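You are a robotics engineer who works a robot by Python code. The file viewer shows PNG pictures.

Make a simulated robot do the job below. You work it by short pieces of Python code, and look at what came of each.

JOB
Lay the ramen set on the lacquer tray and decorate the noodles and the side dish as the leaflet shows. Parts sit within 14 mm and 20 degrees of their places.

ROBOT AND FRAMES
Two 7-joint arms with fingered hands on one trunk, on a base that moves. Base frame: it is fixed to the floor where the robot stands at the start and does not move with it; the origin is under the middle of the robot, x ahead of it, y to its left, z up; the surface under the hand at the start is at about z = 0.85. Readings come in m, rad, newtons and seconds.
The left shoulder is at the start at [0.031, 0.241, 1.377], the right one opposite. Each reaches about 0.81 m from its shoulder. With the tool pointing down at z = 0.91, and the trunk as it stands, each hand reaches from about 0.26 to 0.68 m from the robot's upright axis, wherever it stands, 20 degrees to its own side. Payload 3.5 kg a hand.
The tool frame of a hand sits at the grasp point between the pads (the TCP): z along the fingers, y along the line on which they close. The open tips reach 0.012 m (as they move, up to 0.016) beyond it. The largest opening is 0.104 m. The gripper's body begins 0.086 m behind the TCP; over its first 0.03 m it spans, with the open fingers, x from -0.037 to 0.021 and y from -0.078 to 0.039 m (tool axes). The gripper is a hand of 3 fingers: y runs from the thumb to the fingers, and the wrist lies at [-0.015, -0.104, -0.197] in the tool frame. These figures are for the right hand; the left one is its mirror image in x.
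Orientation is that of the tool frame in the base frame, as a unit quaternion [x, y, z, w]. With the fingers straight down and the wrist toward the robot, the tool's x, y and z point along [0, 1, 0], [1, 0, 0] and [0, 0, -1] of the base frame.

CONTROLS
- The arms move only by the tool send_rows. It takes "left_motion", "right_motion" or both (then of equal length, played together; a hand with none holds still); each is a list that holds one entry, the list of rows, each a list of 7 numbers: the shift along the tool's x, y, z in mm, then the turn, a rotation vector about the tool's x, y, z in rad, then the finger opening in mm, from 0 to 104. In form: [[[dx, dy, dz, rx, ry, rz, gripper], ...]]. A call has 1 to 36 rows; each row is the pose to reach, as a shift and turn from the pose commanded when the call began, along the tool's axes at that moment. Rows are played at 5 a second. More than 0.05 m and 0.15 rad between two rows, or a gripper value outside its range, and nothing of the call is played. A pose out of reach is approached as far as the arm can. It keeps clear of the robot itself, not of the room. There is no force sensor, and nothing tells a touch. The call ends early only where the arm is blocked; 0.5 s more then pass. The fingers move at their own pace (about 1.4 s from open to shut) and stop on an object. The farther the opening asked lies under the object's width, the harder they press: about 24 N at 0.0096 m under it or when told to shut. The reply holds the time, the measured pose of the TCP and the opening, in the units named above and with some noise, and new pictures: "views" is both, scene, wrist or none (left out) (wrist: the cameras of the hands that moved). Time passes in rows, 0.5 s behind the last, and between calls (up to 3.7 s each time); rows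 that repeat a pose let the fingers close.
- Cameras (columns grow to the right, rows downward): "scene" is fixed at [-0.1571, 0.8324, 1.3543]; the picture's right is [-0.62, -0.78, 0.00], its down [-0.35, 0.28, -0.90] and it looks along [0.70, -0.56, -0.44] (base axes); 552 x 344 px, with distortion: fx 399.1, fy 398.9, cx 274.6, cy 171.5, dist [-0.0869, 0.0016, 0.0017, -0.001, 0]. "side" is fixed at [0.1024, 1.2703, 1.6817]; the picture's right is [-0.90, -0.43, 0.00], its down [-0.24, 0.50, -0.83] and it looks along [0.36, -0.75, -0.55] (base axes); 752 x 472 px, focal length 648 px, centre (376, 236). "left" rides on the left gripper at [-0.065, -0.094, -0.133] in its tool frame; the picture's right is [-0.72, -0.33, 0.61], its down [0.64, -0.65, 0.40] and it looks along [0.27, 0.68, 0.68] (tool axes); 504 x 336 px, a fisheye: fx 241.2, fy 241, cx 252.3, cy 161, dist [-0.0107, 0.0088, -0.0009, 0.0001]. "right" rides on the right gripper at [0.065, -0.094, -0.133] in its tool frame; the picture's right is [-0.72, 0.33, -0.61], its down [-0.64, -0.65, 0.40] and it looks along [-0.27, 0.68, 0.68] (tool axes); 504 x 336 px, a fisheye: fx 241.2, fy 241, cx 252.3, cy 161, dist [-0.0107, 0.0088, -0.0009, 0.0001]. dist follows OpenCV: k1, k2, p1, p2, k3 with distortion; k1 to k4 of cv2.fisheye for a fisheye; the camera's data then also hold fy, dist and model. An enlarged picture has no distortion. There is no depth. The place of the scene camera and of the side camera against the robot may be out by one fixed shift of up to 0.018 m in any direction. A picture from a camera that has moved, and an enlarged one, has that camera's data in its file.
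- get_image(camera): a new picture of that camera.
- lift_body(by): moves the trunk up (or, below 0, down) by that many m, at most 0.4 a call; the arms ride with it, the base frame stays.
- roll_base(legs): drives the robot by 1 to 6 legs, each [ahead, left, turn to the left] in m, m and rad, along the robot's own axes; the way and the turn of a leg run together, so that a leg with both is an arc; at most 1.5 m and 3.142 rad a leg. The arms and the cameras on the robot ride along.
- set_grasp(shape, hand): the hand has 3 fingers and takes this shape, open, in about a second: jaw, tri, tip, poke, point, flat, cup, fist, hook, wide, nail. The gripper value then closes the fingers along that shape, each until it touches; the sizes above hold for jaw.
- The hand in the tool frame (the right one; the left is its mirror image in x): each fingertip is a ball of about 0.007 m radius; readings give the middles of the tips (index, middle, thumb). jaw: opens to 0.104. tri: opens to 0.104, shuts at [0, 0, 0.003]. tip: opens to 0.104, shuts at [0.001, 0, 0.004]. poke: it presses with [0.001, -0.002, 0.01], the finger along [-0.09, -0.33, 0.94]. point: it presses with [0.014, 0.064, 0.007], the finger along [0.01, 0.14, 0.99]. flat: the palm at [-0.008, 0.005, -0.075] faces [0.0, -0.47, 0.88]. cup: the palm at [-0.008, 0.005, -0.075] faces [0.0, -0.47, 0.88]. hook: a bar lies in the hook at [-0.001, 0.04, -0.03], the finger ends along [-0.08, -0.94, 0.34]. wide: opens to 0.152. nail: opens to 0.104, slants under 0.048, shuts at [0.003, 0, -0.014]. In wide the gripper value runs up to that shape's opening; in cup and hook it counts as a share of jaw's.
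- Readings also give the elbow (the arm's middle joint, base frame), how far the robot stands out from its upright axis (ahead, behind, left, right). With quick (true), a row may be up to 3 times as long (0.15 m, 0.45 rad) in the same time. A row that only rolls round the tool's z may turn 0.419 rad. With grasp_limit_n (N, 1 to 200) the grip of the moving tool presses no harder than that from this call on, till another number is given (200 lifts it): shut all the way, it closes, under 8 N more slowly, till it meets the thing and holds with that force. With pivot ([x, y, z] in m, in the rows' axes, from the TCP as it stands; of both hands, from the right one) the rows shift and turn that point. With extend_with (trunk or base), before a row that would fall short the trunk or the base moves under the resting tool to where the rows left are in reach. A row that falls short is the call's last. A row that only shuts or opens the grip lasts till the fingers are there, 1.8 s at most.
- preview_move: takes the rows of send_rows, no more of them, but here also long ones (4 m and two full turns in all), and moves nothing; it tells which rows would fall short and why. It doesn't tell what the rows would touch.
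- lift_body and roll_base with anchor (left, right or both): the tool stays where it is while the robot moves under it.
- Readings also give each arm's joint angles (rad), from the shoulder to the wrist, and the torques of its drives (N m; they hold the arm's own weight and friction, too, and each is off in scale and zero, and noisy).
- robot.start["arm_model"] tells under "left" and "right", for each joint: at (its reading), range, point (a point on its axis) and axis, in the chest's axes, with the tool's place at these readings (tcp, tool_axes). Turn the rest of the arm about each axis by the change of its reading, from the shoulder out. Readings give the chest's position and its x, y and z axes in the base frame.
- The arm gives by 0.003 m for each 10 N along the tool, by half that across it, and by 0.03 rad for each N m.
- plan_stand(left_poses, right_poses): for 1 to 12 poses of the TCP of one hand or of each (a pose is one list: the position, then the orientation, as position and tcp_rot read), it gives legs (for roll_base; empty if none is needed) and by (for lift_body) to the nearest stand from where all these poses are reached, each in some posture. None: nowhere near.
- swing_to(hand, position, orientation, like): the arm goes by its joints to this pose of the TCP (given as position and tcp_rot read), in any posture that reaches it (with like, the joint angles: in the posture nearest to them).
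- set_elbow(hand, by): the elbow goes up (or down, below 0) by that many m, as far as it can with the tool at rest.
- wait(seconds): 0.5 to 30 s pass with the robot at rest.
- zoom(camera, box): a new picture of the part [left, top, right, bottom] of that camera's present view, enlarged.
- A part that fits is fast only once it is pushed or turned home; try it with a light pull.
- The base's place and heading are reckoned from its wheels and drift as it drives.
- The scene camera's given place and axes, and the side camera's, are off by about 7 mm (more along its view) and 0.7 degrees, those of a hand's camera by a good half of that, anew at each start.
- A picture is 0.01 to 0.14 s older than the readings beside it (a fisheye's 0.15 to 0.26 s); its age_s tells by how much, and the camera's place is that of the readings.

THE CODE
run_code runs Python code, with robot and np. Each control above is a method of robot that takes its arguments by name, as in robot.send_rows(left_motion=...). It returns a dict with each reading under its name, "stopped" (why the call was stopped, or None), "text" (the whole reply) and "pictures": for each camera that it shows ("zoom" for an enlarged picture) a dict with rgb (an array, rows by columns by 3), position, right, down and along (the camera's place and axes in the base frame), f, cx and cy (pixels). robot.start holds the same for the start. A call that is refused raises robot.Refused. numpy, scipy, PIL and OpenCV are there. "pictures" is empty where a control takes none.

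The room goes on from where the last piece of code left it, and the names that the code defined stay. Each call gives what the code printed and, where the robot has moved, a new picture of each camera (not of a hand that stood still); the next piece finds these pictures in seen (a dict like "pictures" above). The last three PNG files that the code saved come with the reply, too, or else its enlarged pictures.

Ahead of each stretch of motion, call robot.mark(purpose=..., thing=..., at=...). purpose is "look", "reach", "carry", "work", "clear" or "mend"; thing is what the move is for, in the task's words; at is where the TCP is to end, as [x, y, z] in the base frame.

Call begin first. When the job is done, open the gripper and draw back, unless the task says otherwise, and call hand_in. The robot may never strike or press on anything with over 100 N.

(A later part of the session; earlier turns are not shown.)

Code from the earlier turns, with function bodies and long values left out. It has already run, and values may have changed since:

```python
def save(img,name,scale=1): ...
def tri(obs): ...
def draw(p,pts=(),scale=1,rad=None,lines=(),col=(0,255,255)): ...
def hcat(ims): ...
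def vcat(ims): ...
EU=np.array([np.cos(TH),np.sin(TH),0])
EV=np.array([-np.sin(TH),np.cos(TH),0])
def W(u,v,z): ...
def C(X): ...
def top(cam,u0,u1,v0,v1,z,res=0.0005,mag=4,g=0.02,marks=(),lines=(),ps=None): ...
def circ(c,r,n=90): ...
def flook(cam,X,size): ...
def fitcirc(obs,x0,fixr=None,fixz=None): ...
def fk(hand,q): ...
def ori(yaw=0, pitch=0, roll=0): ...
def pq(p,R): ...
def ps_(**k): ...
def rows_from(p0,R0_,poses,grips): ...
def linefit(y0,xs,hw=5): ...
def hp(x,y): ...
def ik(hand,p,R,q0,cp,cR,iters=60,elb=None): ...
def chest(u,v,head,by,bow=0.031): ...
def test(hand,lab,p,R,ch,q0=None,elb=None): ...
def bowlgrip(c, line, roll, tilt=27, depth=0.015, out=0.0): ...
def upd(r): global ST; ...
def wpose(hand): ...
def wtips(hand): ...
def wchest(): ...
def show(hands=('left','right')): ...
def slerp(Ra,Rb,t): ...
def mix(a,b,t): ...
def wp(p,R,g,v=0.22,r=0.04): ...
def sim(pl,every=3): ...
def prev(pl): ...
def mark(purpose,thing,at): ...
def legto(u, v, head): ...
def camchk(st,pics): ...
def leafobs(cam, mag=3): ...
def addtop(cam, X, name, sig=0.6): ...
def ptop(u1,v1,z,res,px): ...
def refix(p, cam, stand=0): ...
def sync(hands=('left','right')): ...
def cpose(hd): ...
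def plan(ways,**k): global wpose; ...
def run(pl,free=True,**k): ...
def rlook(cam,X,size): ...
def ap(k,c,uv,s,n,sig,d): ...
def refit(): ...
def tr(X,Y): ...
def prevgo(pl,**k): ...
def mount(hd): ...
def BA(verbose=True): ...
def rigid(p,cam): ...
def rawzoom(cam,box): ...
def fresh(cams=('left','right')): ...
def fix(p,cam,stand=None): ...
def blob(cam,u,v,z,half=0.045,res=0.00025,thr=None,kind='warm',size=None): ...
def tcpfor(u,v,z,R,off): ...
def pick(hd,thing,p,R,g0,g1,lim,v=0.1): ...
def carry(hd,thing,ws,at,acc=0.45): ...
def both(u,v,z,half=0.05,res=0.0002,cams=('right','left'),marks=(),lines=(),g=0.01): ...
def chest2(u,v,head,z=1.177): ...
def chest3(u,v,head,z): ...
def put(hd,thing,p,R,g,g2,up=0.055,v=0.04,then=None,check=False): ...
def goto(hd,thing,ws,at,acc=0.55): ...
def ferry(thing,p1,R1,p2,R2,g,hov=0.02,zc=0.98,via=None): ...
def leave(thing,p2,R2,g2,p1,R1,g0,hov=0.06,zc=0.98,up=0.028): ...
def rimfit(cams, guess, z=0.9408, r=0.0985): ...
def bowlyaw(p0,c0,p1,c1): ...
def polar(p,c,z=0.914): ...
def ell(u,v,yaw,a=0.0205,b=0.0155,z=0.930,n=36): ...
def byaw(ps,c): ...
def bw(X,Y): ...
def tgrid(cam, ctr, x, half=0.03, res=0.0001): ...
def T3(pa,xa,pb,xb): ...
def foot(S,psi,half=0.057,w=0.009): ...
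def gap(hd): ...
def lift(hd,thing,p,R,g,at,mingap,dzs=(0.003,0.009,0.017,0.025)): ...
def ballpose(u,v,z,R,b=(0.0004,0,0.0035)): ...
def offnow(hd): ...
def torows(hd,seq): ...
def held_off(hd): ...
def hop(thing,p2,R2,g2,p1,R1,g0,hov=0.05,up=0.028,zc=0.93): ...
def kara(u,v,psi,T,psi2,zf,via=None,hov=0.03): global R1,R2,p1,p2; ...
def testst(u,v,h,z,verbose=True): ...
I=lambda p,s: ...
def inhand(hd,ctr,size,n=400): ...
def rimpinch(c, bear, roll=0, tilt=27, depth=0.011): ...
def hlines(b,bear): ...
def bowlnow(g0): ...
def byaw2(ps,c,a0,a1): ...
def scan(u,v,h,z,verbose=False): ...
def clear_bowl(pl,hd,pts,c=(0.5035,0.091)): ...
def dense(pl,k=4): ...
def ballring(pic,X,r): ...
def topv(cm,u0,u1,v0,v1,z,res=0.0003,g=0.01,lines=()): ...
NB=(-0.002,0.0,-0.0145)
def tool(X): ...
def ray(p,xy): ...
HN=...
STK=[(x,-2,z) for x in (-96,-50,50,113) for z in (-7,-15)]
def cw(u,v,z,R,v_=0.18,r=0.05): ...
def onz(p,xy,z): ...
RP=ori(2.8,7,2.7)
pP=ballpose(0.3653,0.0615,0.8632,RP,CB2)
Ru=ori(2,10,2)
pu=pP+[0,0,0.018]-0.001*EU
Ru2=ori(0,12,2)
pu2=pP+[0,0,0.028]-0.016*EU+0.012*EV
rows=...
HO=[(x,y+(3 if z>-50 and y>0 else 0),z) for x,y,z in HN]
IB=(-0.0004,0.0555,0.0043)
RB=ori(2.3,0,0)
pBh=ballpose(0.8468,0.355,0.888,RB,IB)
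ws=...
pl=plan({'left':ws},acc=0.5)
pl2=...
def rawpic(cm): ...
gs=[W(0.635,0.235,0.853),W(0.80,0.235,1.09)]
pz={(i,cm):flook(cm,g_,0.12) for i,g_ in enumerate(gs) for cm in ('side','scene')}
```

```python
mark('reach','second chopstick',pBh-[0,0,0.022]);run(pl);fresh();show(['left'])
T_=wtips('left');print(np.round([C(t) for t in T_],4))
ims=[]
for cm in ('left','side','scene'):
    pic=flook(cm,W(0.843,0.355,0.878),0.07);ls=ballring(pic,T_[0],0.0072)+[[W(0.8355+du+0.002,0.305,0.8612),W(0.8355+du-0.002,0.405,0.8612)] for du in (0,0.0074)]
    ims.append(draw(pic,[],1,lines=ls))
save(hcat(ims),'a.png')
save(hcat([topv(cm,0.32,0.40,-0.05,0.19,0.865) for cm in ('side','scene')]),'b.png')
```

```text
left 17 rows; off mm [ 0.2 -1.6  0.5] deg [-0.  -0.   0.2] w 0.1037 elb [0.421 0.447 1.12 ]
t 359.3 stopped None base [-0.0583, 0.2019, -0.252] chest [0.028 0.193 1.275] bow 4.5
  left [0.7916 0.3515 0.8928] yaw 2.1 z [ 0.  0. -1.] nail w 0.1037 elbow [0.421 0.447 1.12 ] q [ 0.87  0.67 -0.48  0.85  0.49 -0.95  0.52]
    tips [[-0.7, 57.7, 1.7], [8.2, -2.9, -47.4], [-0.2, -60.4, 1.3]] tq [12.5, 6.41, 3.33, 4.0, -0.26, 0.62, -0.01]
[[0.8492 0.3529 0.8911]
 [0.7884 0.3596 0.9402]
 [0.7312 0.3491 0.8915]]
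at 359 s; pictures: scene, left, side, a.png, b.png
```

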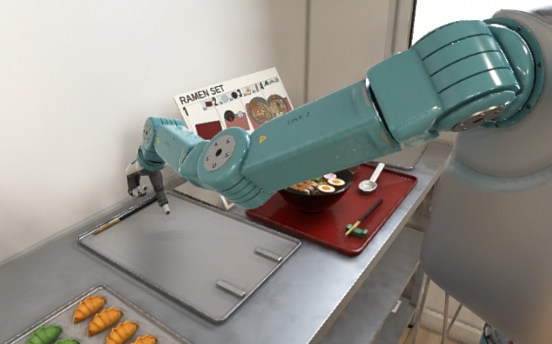

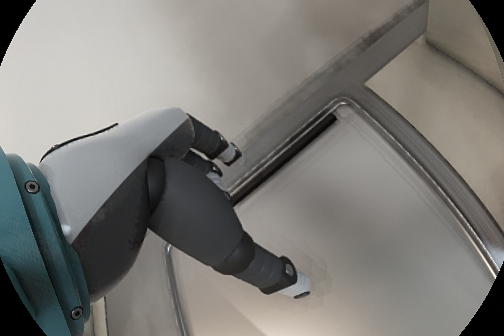

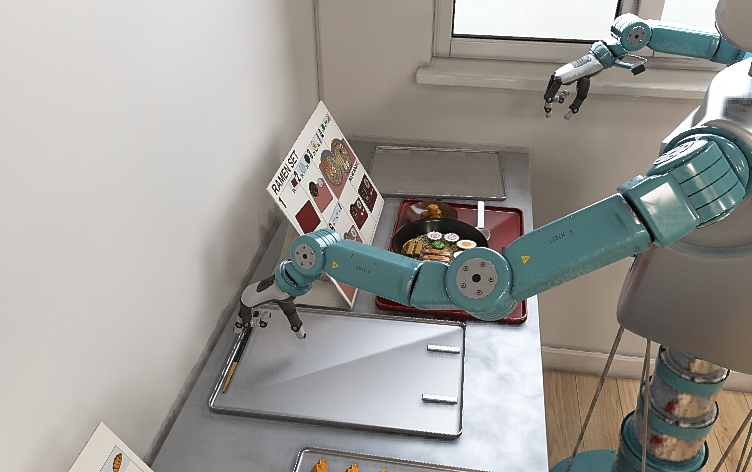

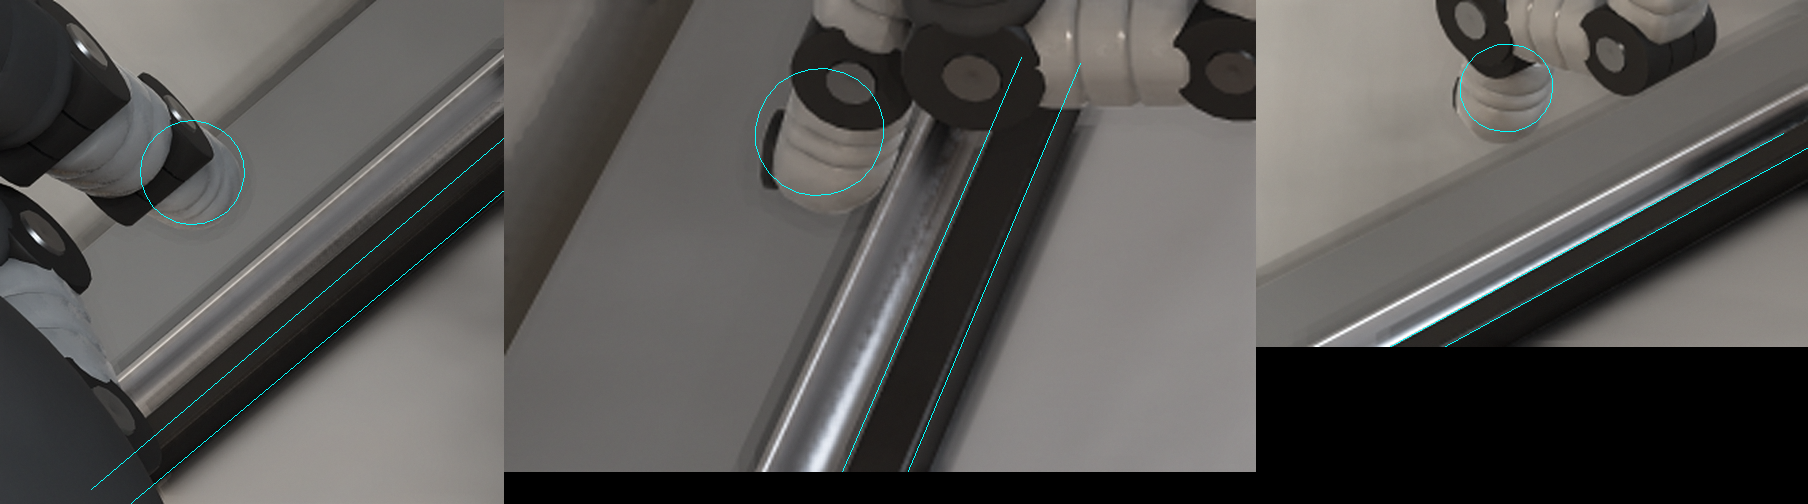

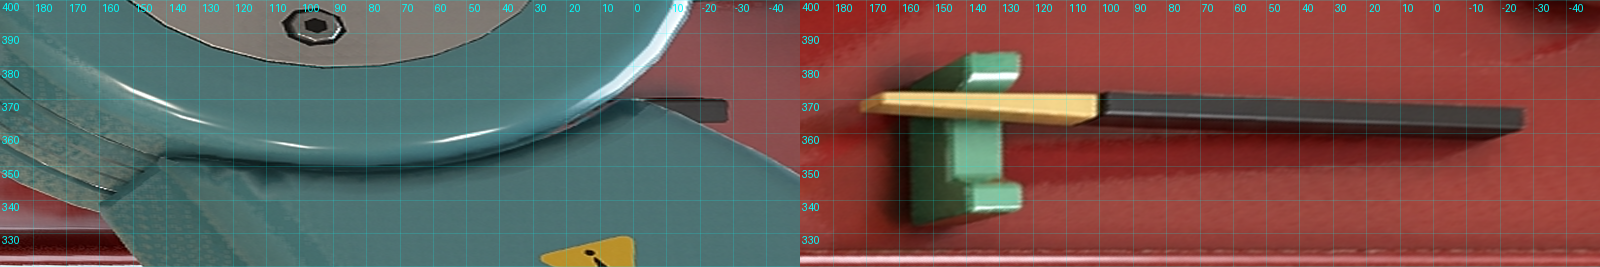

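```python
IB=(-0.0007,0.0572,0.003);RB=ori(2.3,-1,0)
seq=[(0.8467,0.881),(0.8465,0.872),(0.8463,0.8672),(0.8438,0.8652),(0.839,0.8634),(0.830,0.863),(0.818,0.863),(0.806,0.863),(0.7995,0.863),(0.798,0.863)]
rows=[(ballpose(u_,0.3555+(u_-0.8465)*0.04,z_,RB,IB),RB,104.) for u_,z_ in seq]
rows+=[(ballpose(0.801,0.354,0.870,RB,IB),RB,104.)]
pl={'left':rows}
if prev(pl):
    mark('work','second chopstick',rows[-2][0]);run(pl,free=False);fresh();show(['left'])
    save(hcat([topv(cm,0.74,0.87,0.25,0.49,0.8612) for cm in ('side','scene')]),'b.png')
```

```text
11 rows: every row is in reach
left 11 rows; off mm [ 2.  -0.2  0.3] deg [-0.  -0.  -0.1] w 0.0998 elb [0.392 0.487 1.102]
t 362.0 stopped None base [-0.0583, 0.2019, -0.252] chest [0.027 0.193 1.275] bow 4.5
  left [0.7459 0.3522 0.8743] yaw 2.4 z [-0.017 -0.001 -1.   ] nail w 0.0998 elbow [0.392 0.487 1.102] q [ 0.67  0.76 -0.47  1.14  0.48 -1.03  0.69]
    tips [[-1.1, 54.6, 4.2], [8.2, -2.9, -47.4], [-0.2, -60.4, 1.3]] tq [11.5, 6.77, 4.35, 3.78, -0.33, 0.59, 0.0]
at 362 s; pictures: scene, left, side, b.png
```

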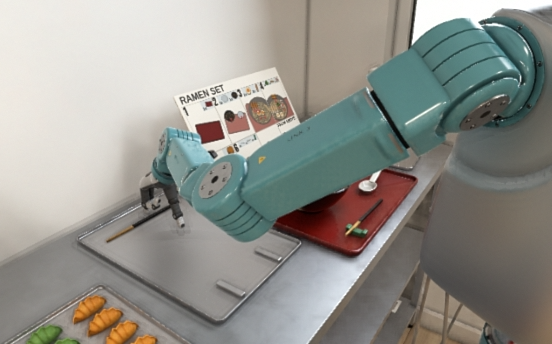

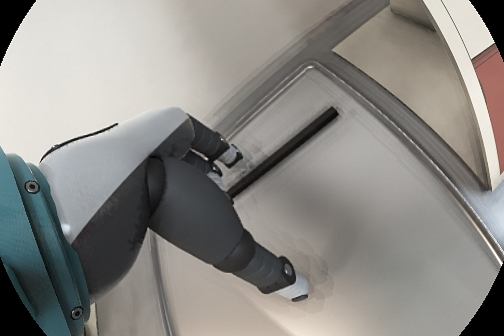

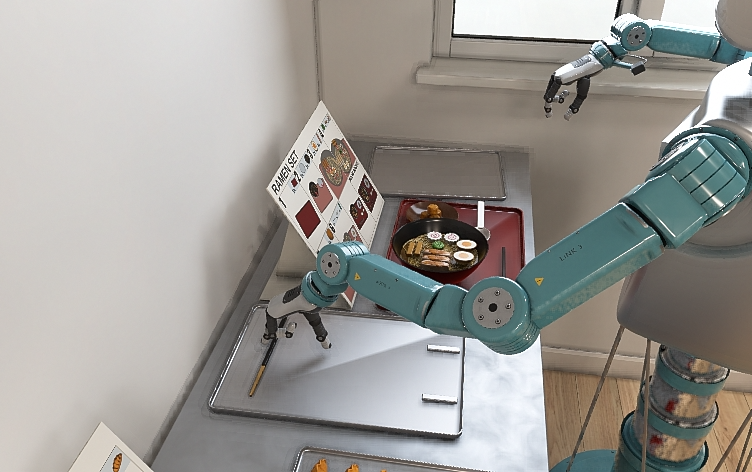

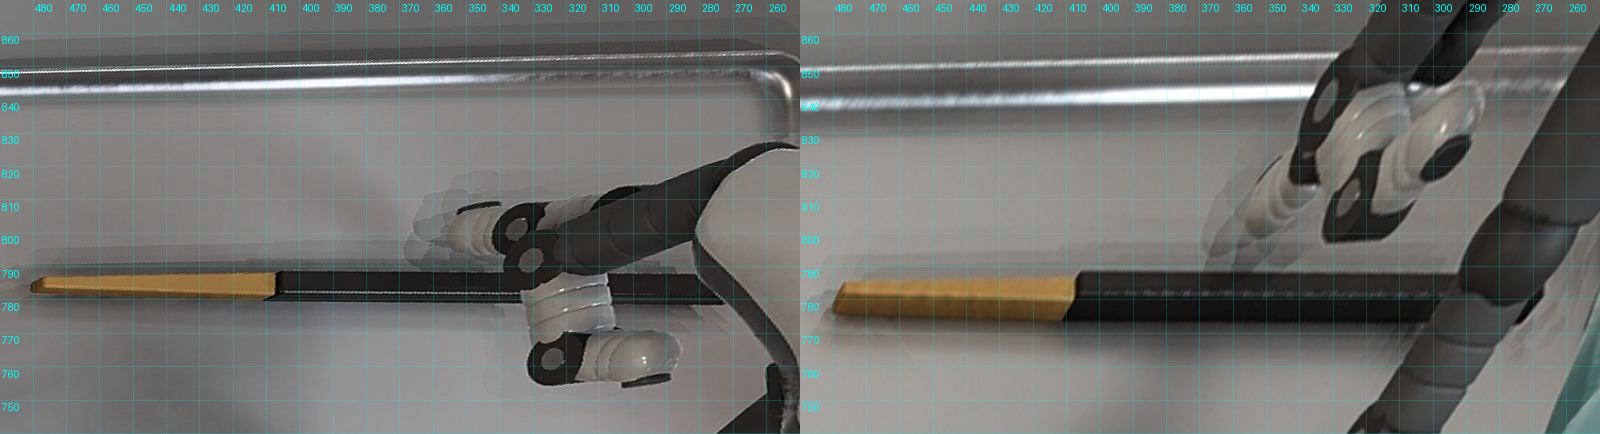

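```python
RB3=ori(0.3,0,0);NB2=(-0.003,-0.001,-0.0145)
pB3=ballpose(0.7852,0.356,0.8605,RB3,NB2)
p0,R0_=cpose('left');ph=pB3+[0,0,0.026]
rows=[]
for s,dz in ((0.08,0.006),(0.25,0.010),(0.45,0.011),(0.65,0.010),(0.83,0.007),(0.95,0.004),(1,0.0)):
    rows.append((p0+(ph-p0)*s+[0,0,dz],slerp(R0_,RB3,s),18.))
rows+=[(pB3+[0,0,dz],RB3,18.) for dz in (0.019,0.011)]
pl={'left':rows}
if prev({'left':rows+[(pB3,RB3,18.)]}):
    mark('reach','second chopstick',pB3);run(pl,free=True,grasp_limit_n=5);fresh();show(['left'])
    T_=wtips('left');print(np.round([C(t) for t in T_],4))
    save(hcat([flook(cm,W(0.785,0.356,0.868),0.09)['rgb'] for cm in ('left','side','scene')]),'a.png')
```

```text
10 rows: every row is in reach
left 9 rows; off mm [ 0.8  0.7 -0.9] deg [ 0.2  0.  -0.3] w 0.0207 elb [0.419 0.442 1.114]
t 364.2 stopped None base [-0.0583, 0.2019, -0.252] chest [0.027 0.193 1.275] bow 4.5
  left [0.787  0.3597 0.8561] yaw 0.6 z [-0.003  0.    -1.   ] nail w 0.0207 elbow [0.419 0.442 1.114] q [ 0.86  0.65 -0.49  0.74  0.52 -0.83  0.46]
    tips [[-3.0, 15.9, -13.5], [9.2, -4.6, -46.4], [-3.0, -18.8, -14.8]] tq [12.98, 5.72, 2.92, 3.59, -0.25, 0.58, 0.08]
[[0.8029 0.3568 0.8696]
 [0.7824 0.3688 0.9025]
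 [0.7682 0.3565 0.871 ]]
at 364 s; pictures: scene, left, side, a.png
```

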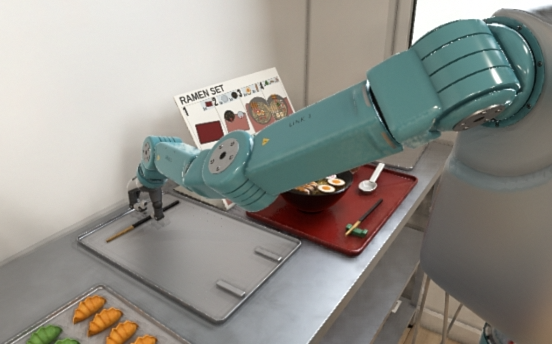

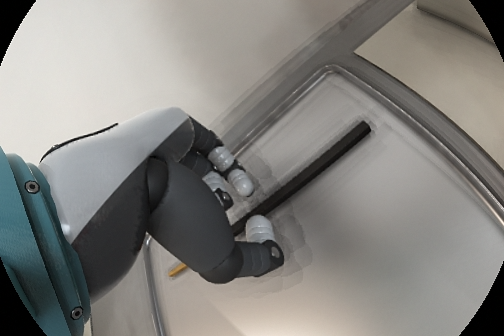

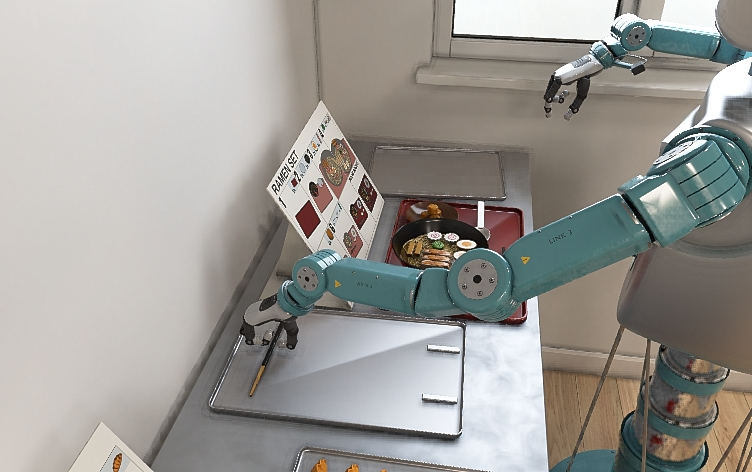

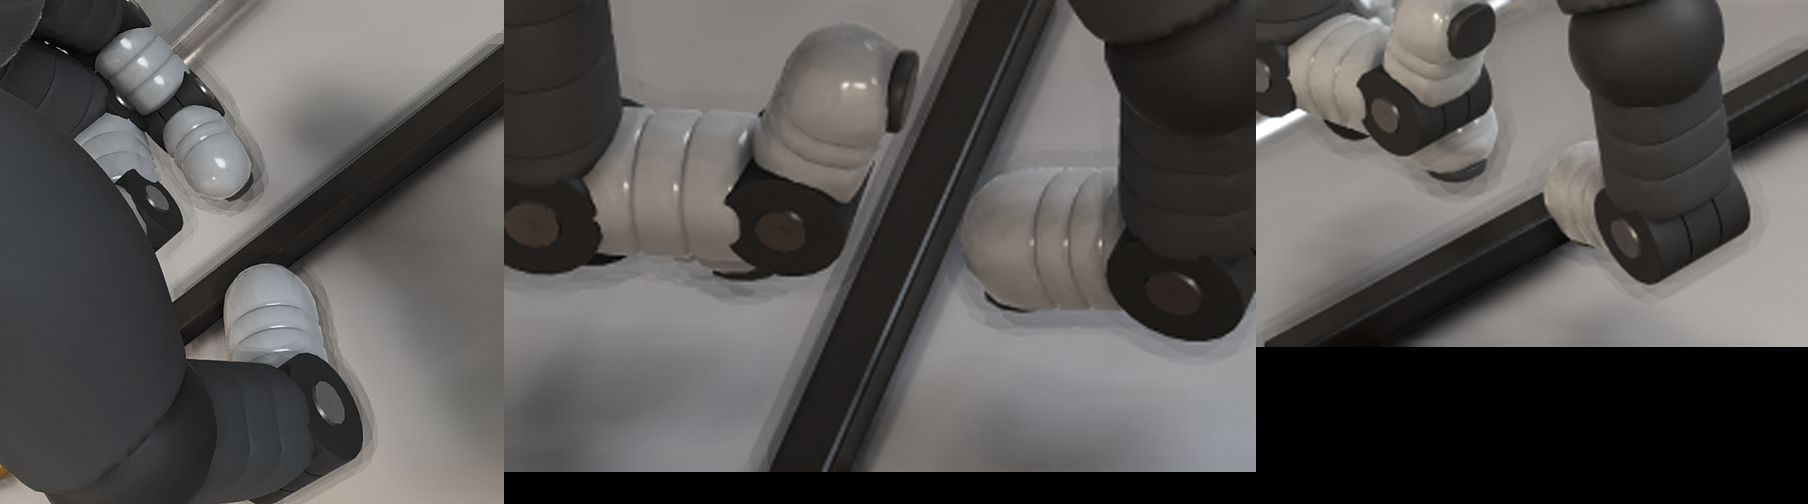

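```python
rows=[(pB3+[0,0,dz],RB3,18.) for dz in (0.004,0.0)]+[(pB3,RB3,0.)]
run({'left':rows},free=False,grasp_limit_n=5);show(['left']);print(gap('left'))
pBt=W(0.355,0.058,0.866)
if 17<gap('left')<23:
    mark('carry','second chopstick',pBt)
    run({'left':[(pB3+[0,0,dz],RB3,0.) for dz in (0.005,0.013,0.021)]},free=False);show(['left']);print(gap('left'))
fresh()
pT,RT_=wpose('left')
Xb=pT+RT_@np.array([-0.0915,-0.002,-0.010]);Xt=pT+RT_@np.array([0.117,-0.002,-0.010])
pe={('b',cm):flook(cm,Xb,0.06) for cm in ('side','scene','left')}
pe.update({('t',cm):flook(cm,Xt,0.06) for cm in ('side','scene','left')})
save(vcat([hcat([draw(pe[(e,cm)],[X],1) for (e_,cm) in pe if e_==e]) for e,X in (('b',Xb),('t',Xt))]),'a.png')
save(hcat([flook(cm,pT+RT_@np.array([0,0,-0.01]),0.07)['rgb'] for cm in ('left','side','scene')]),'b.png')
```

```text
left 3 rows; off mm [1.  0.4 1.6] deg [-0.2 -0.1  0. ] w 0.0065 elb [0.419 0.438 1.11 ]
t 365.7 stopped None base [-0.0583, 0.2019, -0.252] chest [0.027 0.193 1.275] bow 4.5
  left [0.7872 0.3594 0.8476] yaw 0.3 z [ 0.004 -0.002 -1.   ] nail w 0.0065 elbow [0.419 0.438 1.11 ] q [ 0.86  0.63 -0.49  0.68  0.53 -0.78  0.44]
    tips [[-3.0, 9.3, -13.7], [9.2, -4.6, -46.4], [-1.5, -12.2, -15.1]] tq [11.0, 5.89, 2.54, 3.01, -0.16, 0.0, -0.01]
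21.5
left 3 rows; off mm [-0.5  2.3  1.7] deg [ 0.1 -0.1 -0.1] w 0.0039 elb [0.417 0.448 1.114]
t 366.8 stopped None base [-0.0583, 0.2019, -0.252] chest [0.027 0.193 1.275] bow 4.5
  left [0.7857 0.3613 0.8687] yaw 0.4 z [-0.002 -0.001 -1.   ] nail w 0.0039 elbow [0.417 0.448 1.114] q [ 0.84  0.67 -0.48  0.79  0.52 -0.87  0.47]
    tips [[-3.9, 6.8, -13.8], [8.7, -3.3, -55.7], [-1.5, -12.2, -15.1]] tq [12.96, 5.73, 3.06, 3.77, -0.07, 0.61, -0.06]
19.0
at 367 s; pictures: scene, left, side, a.png, b.png
```

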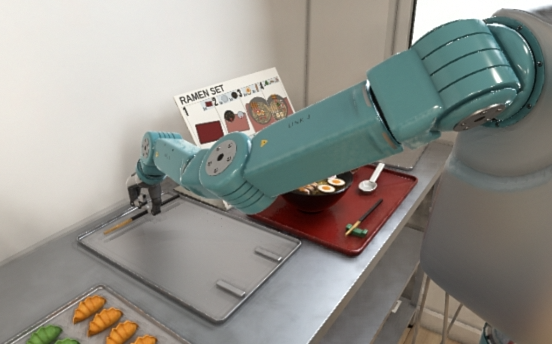

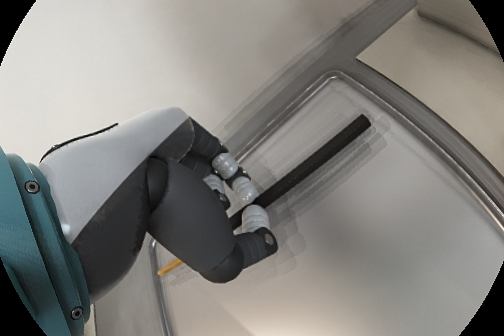

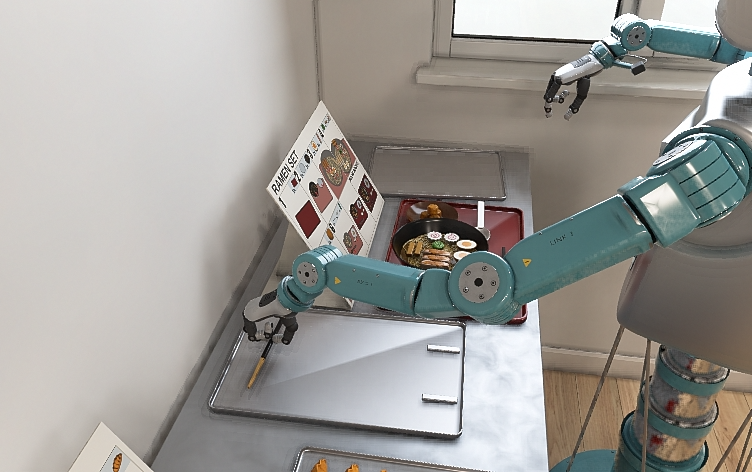

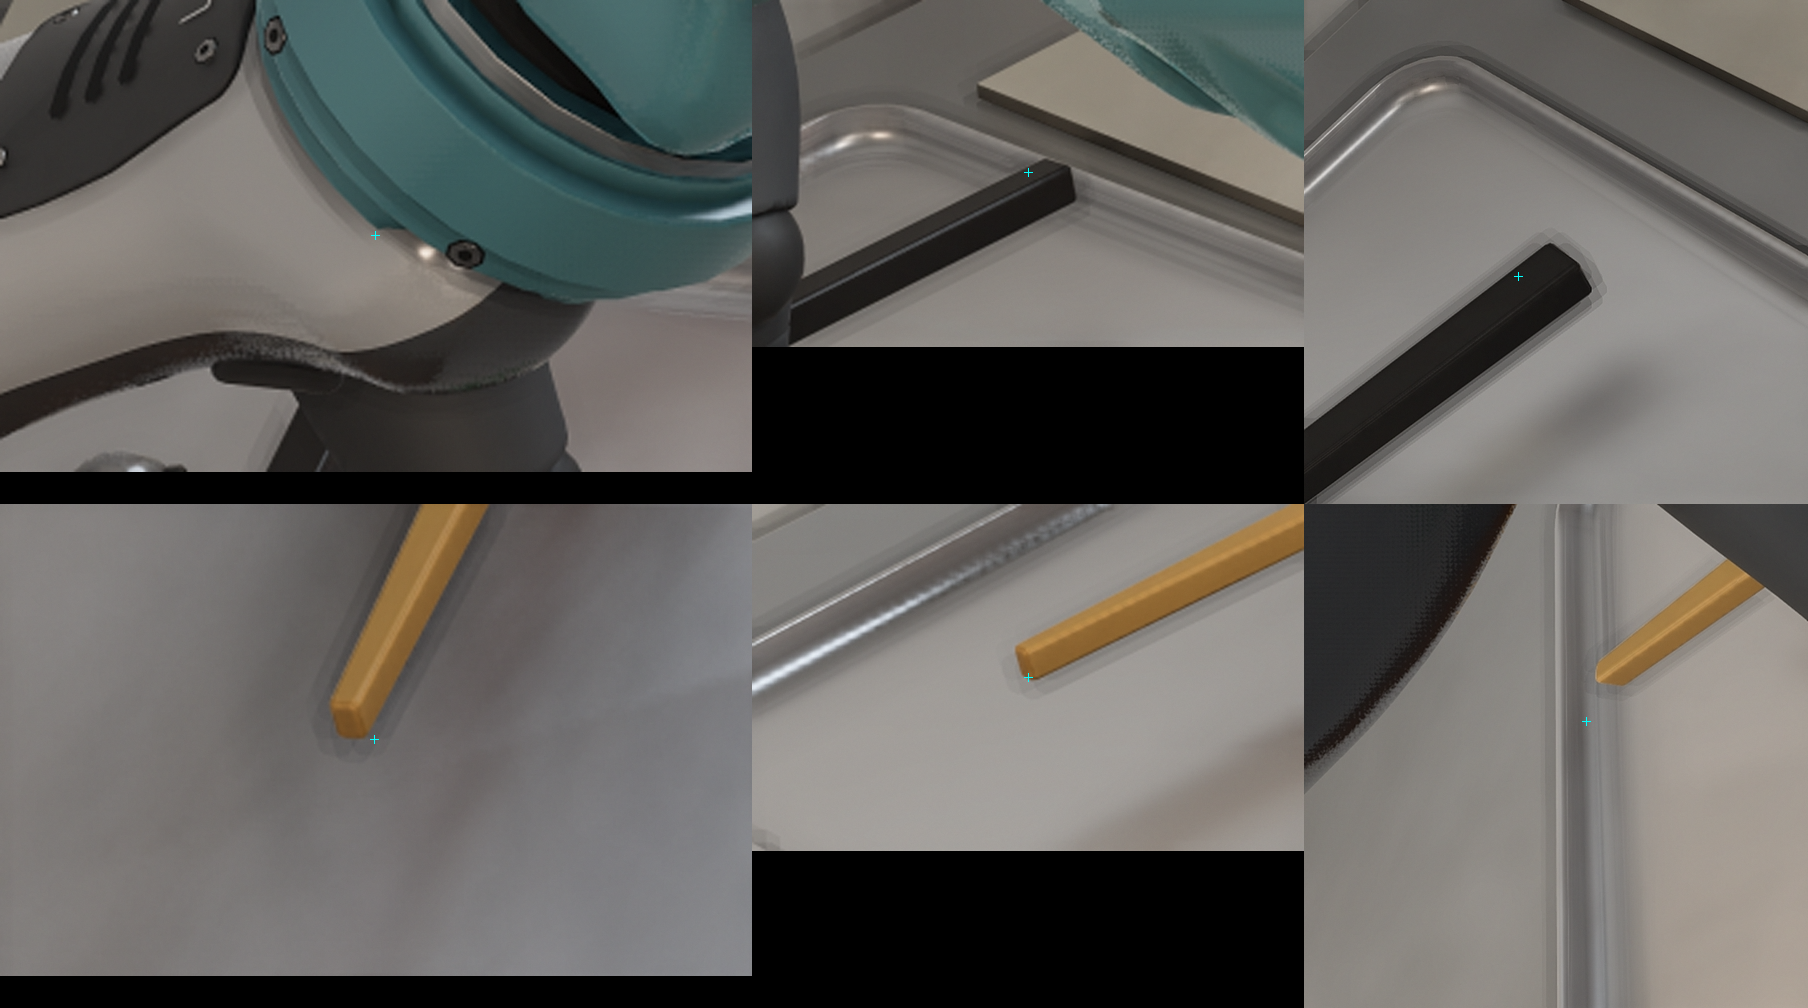

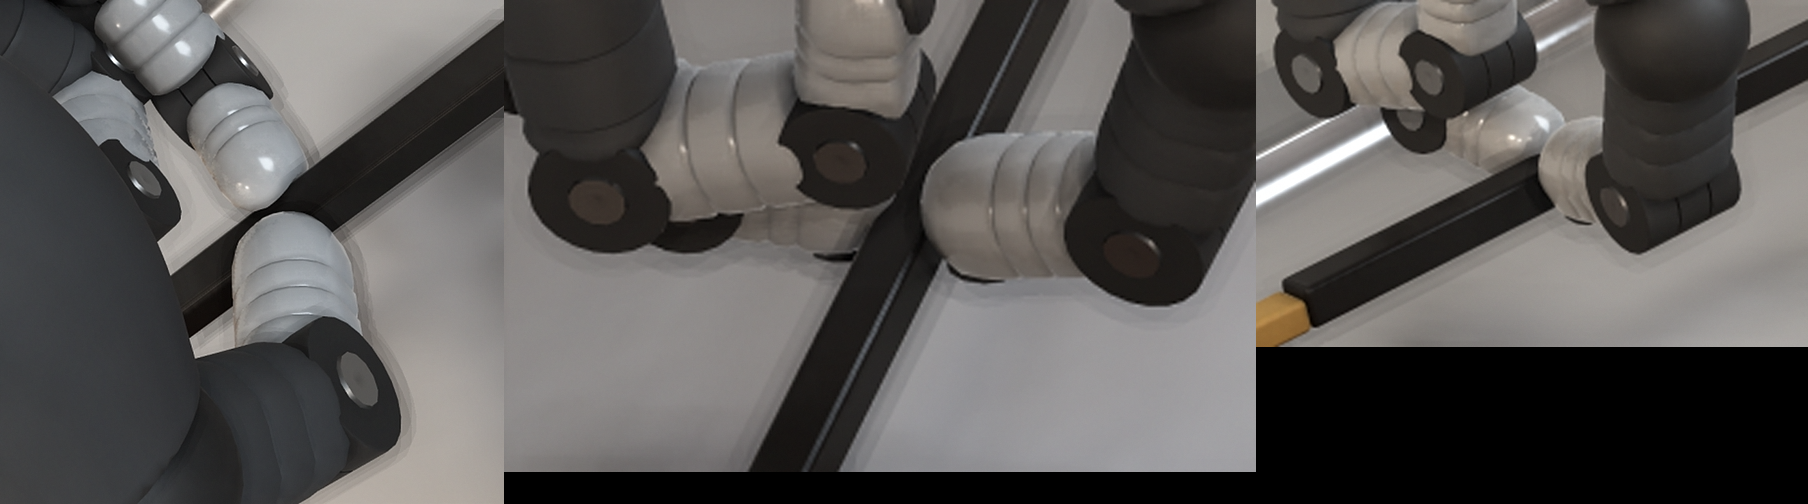

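```python
Xb,e=tri([(pe[('b','scene')],(308,163)),(pe[('b','left')],(260,254))]);print(np.round(C(Xb),4),tool(Xb),e)
Xt,e=tri([(pe[('t','side')],(349,215)),(pe[('t','scene')],(271,159))]);print(np.round(C(Xt),4),tool(Xt),e)
CB=(0,-0.002,-0.009)
RQ=ori(0,5,1.5);pQh=ballpose(0.352,0.0595,0.886,RQ,CB)
ws=[cw(0.75,0.365,0.90,ori(0),v_=0.2,r=0.03),cw(0.47,0.315,0.905,ori(-18,0),v_=0.22,r=0.06),cw(0.378,0.225,0.903,ori(-18,2,0),v_=0.2),cw(0.343,0.135,0.897,ori(-5,7,1),r=0.04),wp(pQh,RQ,0,v=0.13)]
pl=plan({'left':ws},acc=0.35)
print(clear_bowl(dense(pl),'left',HN),clear_bowl(dense(pl),'left',STK))
ok=prev(pl);sim(pl,2)
```

```text
[0.7831 0.2636 0.8781] [-97.7  -3.3  -9.3] [0.2 0.2]
[0.7861 0.4768 0.8791] [115.5   1.3 -10.6] [0.2 0.2]
(np.float64(0.012), 74, (20, 44, -60)) (np.float64(0.053), 37, (-96, -2, -15))
19 rows: every row is in reach
left 1 [0.761 0.362 0.883] g0 err 0.000 0.00 q [ 0.72  0.76 -0.45  1.07  0.53 -0.98  0.58] elb [0.4  0.48 1.11] wr [0.66 0.38 1.08]
left 3 [0.687 0.353 0.892] g0 err 0.000 0.00 q [ 0.44  0.91 -0.4   1.53  0.53 -1.09  0.76] elb [0.36 0.54 1.1 ] wr [0.58 0.38 1.09]
left 5 [0.603 0.338 0.894] g0 err 0.000 0.00 q [ 0.17  1.03 -0.34  1.9   0.48 -1.13  0.94] elb [0.33 0.59 1.11] wr [0.5  0.37 1.09]
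left 7 [0.52  0.323 0.895] g0 err 0.000 0.00 q [-0.05  1.1  -0.31  2.19  0.36 -1.17  1.09] elb [0.3  0.62 1.13] wr [0.42 0.36 1.09]
left 9 [0.448 0.289 0.895] g0 err 0.000 0.00 q [-0.1   1.   -0.42  2.39  0.16 -1.33  1.15] elb [0.28 0.61 1.1 ] wr [0.35 0.34 1.09]
left 11 [0.394 0.235 0.894] g0 err 0.000 0.00 q [-0.02  0.74 -0.64  2.45 -0.11 -1.56  1.12] elb [0.26 0.56 1.04] wr [0.29 0.28 1.09]
left 13 [0.36  0.173 0.891] g0 err 0.000 0.00 q [ 0.08  0.43 -0.87  2.34 -0.44 -1.77  1.14] elb [0.23 0.47 0.99] wr [0.24 0.21 1.08]
left 15 [0.35  0.114 0.885] g0 err 0.000 0.00 q [ 0.17  0.18 -0.95  2.12 -0.6  -1.86  1.2 ] elb [0.22 0.4  0.98] wr [0.23 0.13 1.07]
left 17 [0.354 0.068 0.878] g0 err 0.000 0.00 q [ 0.25  0.03 -0.94  1.92 -0.61 -1.86  1.23] elb [0.22 0.34 0.98] wr [0.23 0.08 1.07]
left 18 [0.355 0.06  0.877] g0 err 0.000 0.00 q [ 0.26  0.01 -0.94  1.88 -0.61 -1.86  1.24] elb [0.22 0.34 0.98] wr [0.23 0.07 1.06]
at 367 s; pictures: scene, side
```

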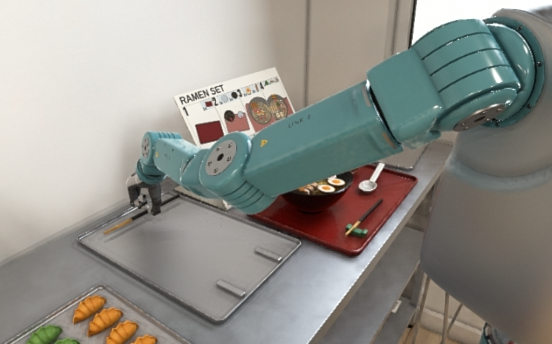

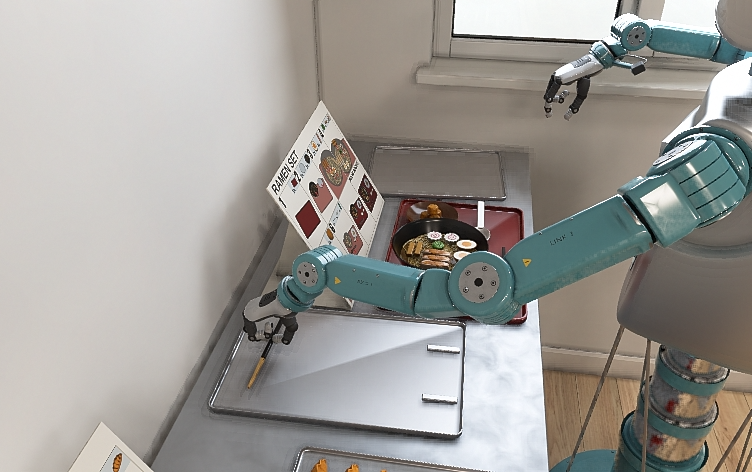

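```python
RQ=ori(1.2,5,-1);pQh=ballpose(0.352,0.0605,0.885,RQ,CB)
ws=[cw(0.75,0.365,0.90,ori(0),v_=0.2,r=0.03),cw(0.47,0.315,0.905,ori(-18,0,-1),v_=0.22,r=0.06),cw(0.378,0.225,0.903,ori(-18,2,-1),v_=0.2),cw(0.343,0.135,0.897,ori(-4,7,-1),r=0.04),wp(pQh,RQ,0,v=0.13)]
pl=plan({'left':ws},acc=0.35)
print(clear_bowl(dense(pl),'left',HN))
if prev(pl):
    mark('carry','second chopstick',pQh-[0,0,0.014]);run(pl);fresh();show(['left']);print(gap('left'))
    pT,RT_=wpose('left')
    Xb=pT+RT_@np.array([-0.095,-0.002,-0.003]);Xt=pT+RT_@np.array([0.115,-0.002,-0.015])
    pe={('b',cm):flook(cm,Xb,0.06) for cm in ('scene','right','left')}
    pe.update({('t',cm):flook(cm,Xt,0.06) for cm in ('side','scene')})
    save(vcat([hcat([draw(pe[(e,cm)],[X],1) for (e_,cm) in pe if e_==e]) for e,X in (('b',Xb),('t',Xt))]),'a.png')
    save(hcat([flook(cm,W(0.365,0.08,0.875),0.24)['rgb'] for cm in ('side','scene','right')]),'b.png')
```

```text
(np.float64(0.013), 71, (20, 44, -60))
19 rows: every row is in reach
left 19 rows; off mm [ 0.6 -0.7 -1.7] deg [ 0.1  0.  -0.2] w 0.0034 elb [0.211 0.338 0.977]
t 371.0 stopped None base [-0.0583, 0.2019, -0.252] chest [0.029 0.194 1.275] bow 4.5
  left [0.3554 0.0597 0.8745] yaw 1.4 z [ 0.085 -0.015 -0.996] nail w 0.0034 elbow [0.211 0.338 0.977] q [ 0.24  0.01 -0.93  1.89 -0.61 -1.83  1.27]
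    tips [[-3.9, 6.8, -13.8], [8.3, -3.3, -56.7], [-1.9, -10.9, -14.9]] tq [5.53, -4.52, 1.28, 5.13, -0.58, 0.25, 0.02]
17.7
at 371 s; pictures: scene, left, side, a.png, b.png
```

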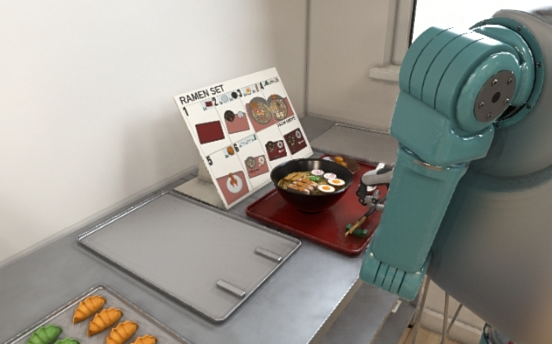

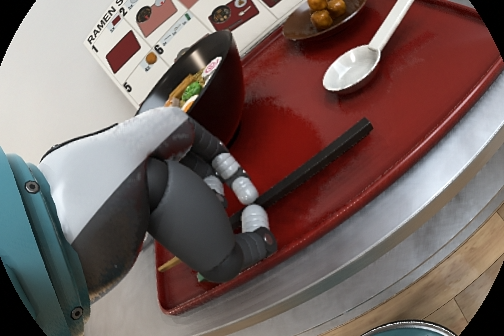

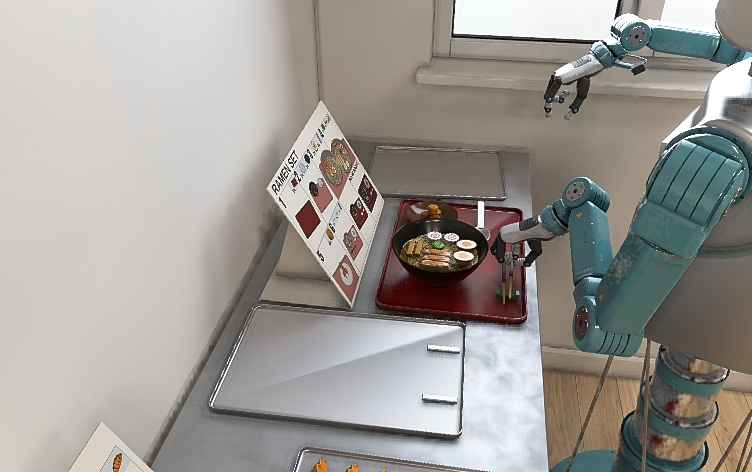

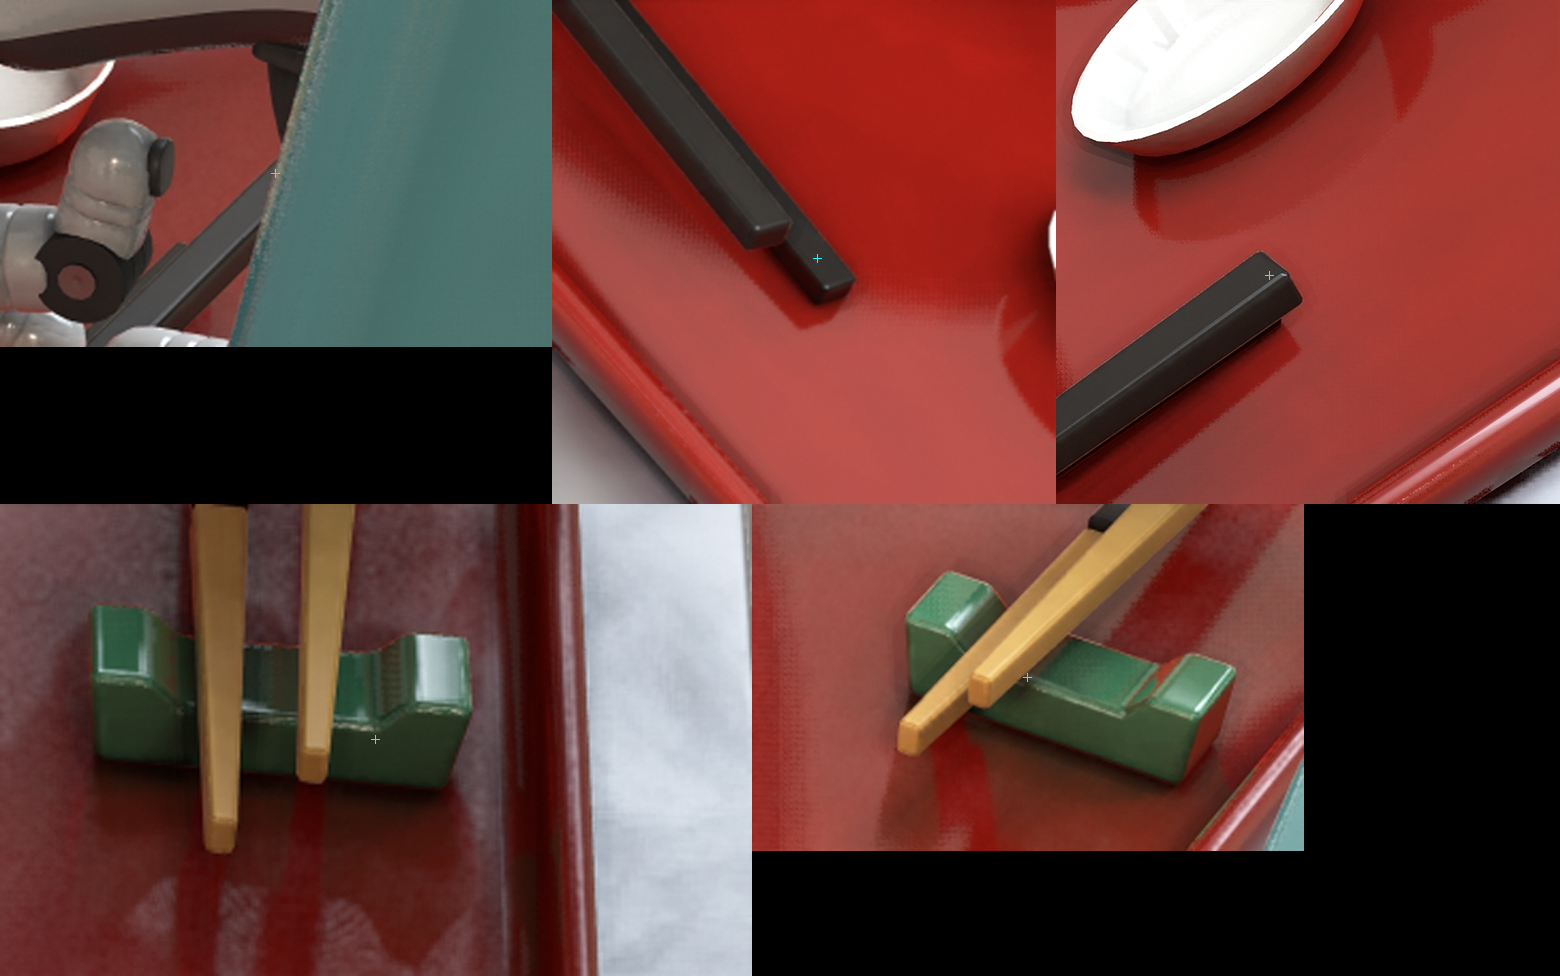

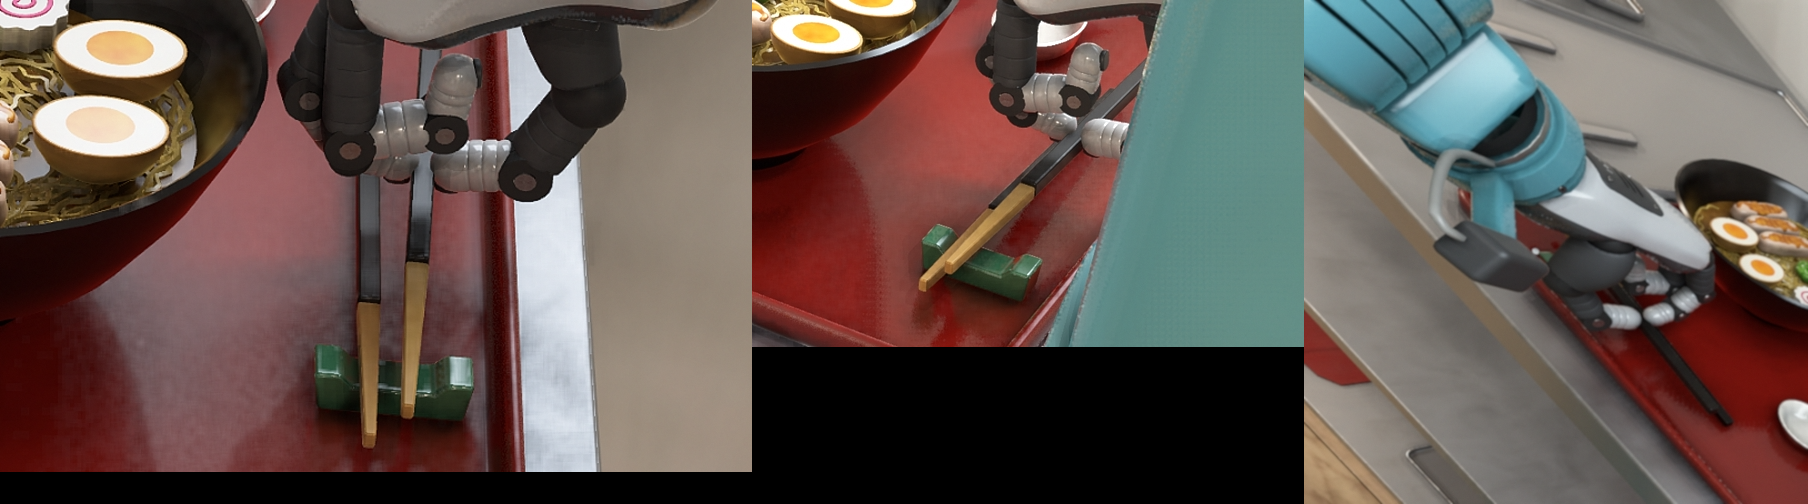

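```python
Xb,e=tri([(pe[('b','right')],(221,225)),(pe[('b','left')],(218,263))]);print('B butt top',np.round(C(Xb),4),tool(Xb),e)
Xt,e=tri([(pe[('t','side')],(312,264)),(pe[('t','scene')],(228,188))]);print('B tip',np.round(C(Xt),4),tool(Xt),e)
X,e=tri([(pe[('t','side')],(220,333)),(pe[('t','scene')],(158,236))]);print('A tip',np.round(C(X),4),e)
print('A butt',onz(pe[('b','right')],(286,283),0.8612))
print(np.round(C(cpose('left')[0]),4),np.round([C(t) for t in wtips('left')],4))
```

```text
B butt top [ 0.3448 -0.0333  0.8926] [-93.1 -11.3 -17.5] [0.4 0.4]
B tip [0.3565 0.1747 0.882 ] [114.9   4.5  -9.1] [0.1 0.1]
A tip [0.3663 0.1751 0.8701] [0. 0.]
A butt [ 0.3665 -0.0325  0.8612]
[0.3549 0.0602 0.8758] [[0.3611 0.0562 0.8889]
 [0.3471 0.0687 0.9306]
 [0.3433 0.0577 0.8885]]
at 371 s; pictures: none, as the robot has not moved
```

```python
pc0,Rc0=cpose('left')
Xg=Xb+(Xt-Xb)*(0.093/0.208);Xg[2]=0.8859
CB3=Rc0.T@(Xg-pc0);print(np.round(CB3*1e3,1))
RQ2=ori(1.2+3.3,8,3.6);pQ=ballpose(0.3540,0.0595,0.8664+0.0036,RQ2,CB3)
print('ends',np.round(C(pQ+RQ2@(Rc0.T@(Xb-pc0))),4),np.round(C(pQ+RQ2@(Rc0.T@(Xt-pc0))),4))
print('index',np.round(C(pQ+RQ2@np.array([-0.0039,0.0068,-0.0138])),4),'IP',np.round(C(pQ+RQ2@np.array([-0.002,-0.034,-0.0224])),4))
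rows=[(pc0+(pQ-pc0)*np.array([a,a,b_]),slerp(Rc0,RQ2,a),0.) for a,b_ in ((0.35,0.15),(0.75,0.45),(0.97,0.8),(1,1))]
print(clear_bowl({'left':rows},'left',HN))
mark('carry','second chopstick',pQ);run({'left':rows},free=False);fresh();show(['left']);print(gap('left'))
pT,RT_=wpose('left')
pe={('b',cm):flook(cm,W(0.358,-0.033,0.865),0.06) for cm in ('right','left')}
pe.update({('t',cm):flook(cm,W(0.358,0.165,0.872),0.06) for cm in ('side','scene')})
save(vcat([hcat([pe[(e,cm)]['rgb'] for (e_,cm) in pe if e_==e]) for e in 'bt']),'a.png')
save(hcat([flook(cm,W(0.357,0.057,0.872),0.06)['rgb'] for cm in ('side','scene','right')]),'b.png')
```

```text
[ -0.6  -4.  -10.5]
ends [ 0.3548 -0.0339  0.8689] [0.3528 0.1746 0.8757]
index [0.3645 0.0568 0.8746] IP [0.3229 0.0549 0.8775]
(np.float64(0.014), 0, (20, 44, -60))
left 4 rows; off mm [0.2 0.7 1.1] deg [ 0.  -0.2  0.3] w 0.003 elb [0.214 0.325 0.98 ]
t 372.1 stopped None base [-0.0583, 0.2019, -0.252] chest [0.029 0.194 1.275] bow 4.5
  left [0.3595 0.0619 0.8613] yaw 4.2 z [ 0.133  0.071 -0.989] nail w 0.003 elbow [0.214 0.325 0.98 ] q [ 0.27 -0.02 -0.96  1.76 -0.68 -1.87  1.32]
    tips [[-3.7, 5.7, -13.7], [8.3, -3.3, -56.7], [-2.6, -11.7, -15.7]] tq [5.51, -4.31, 1.06, 5.15, -0.56, 0.12, -0.02]
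17.400000000000002
at 372 s; pictures: scene, left, side, a.png, b.png
```

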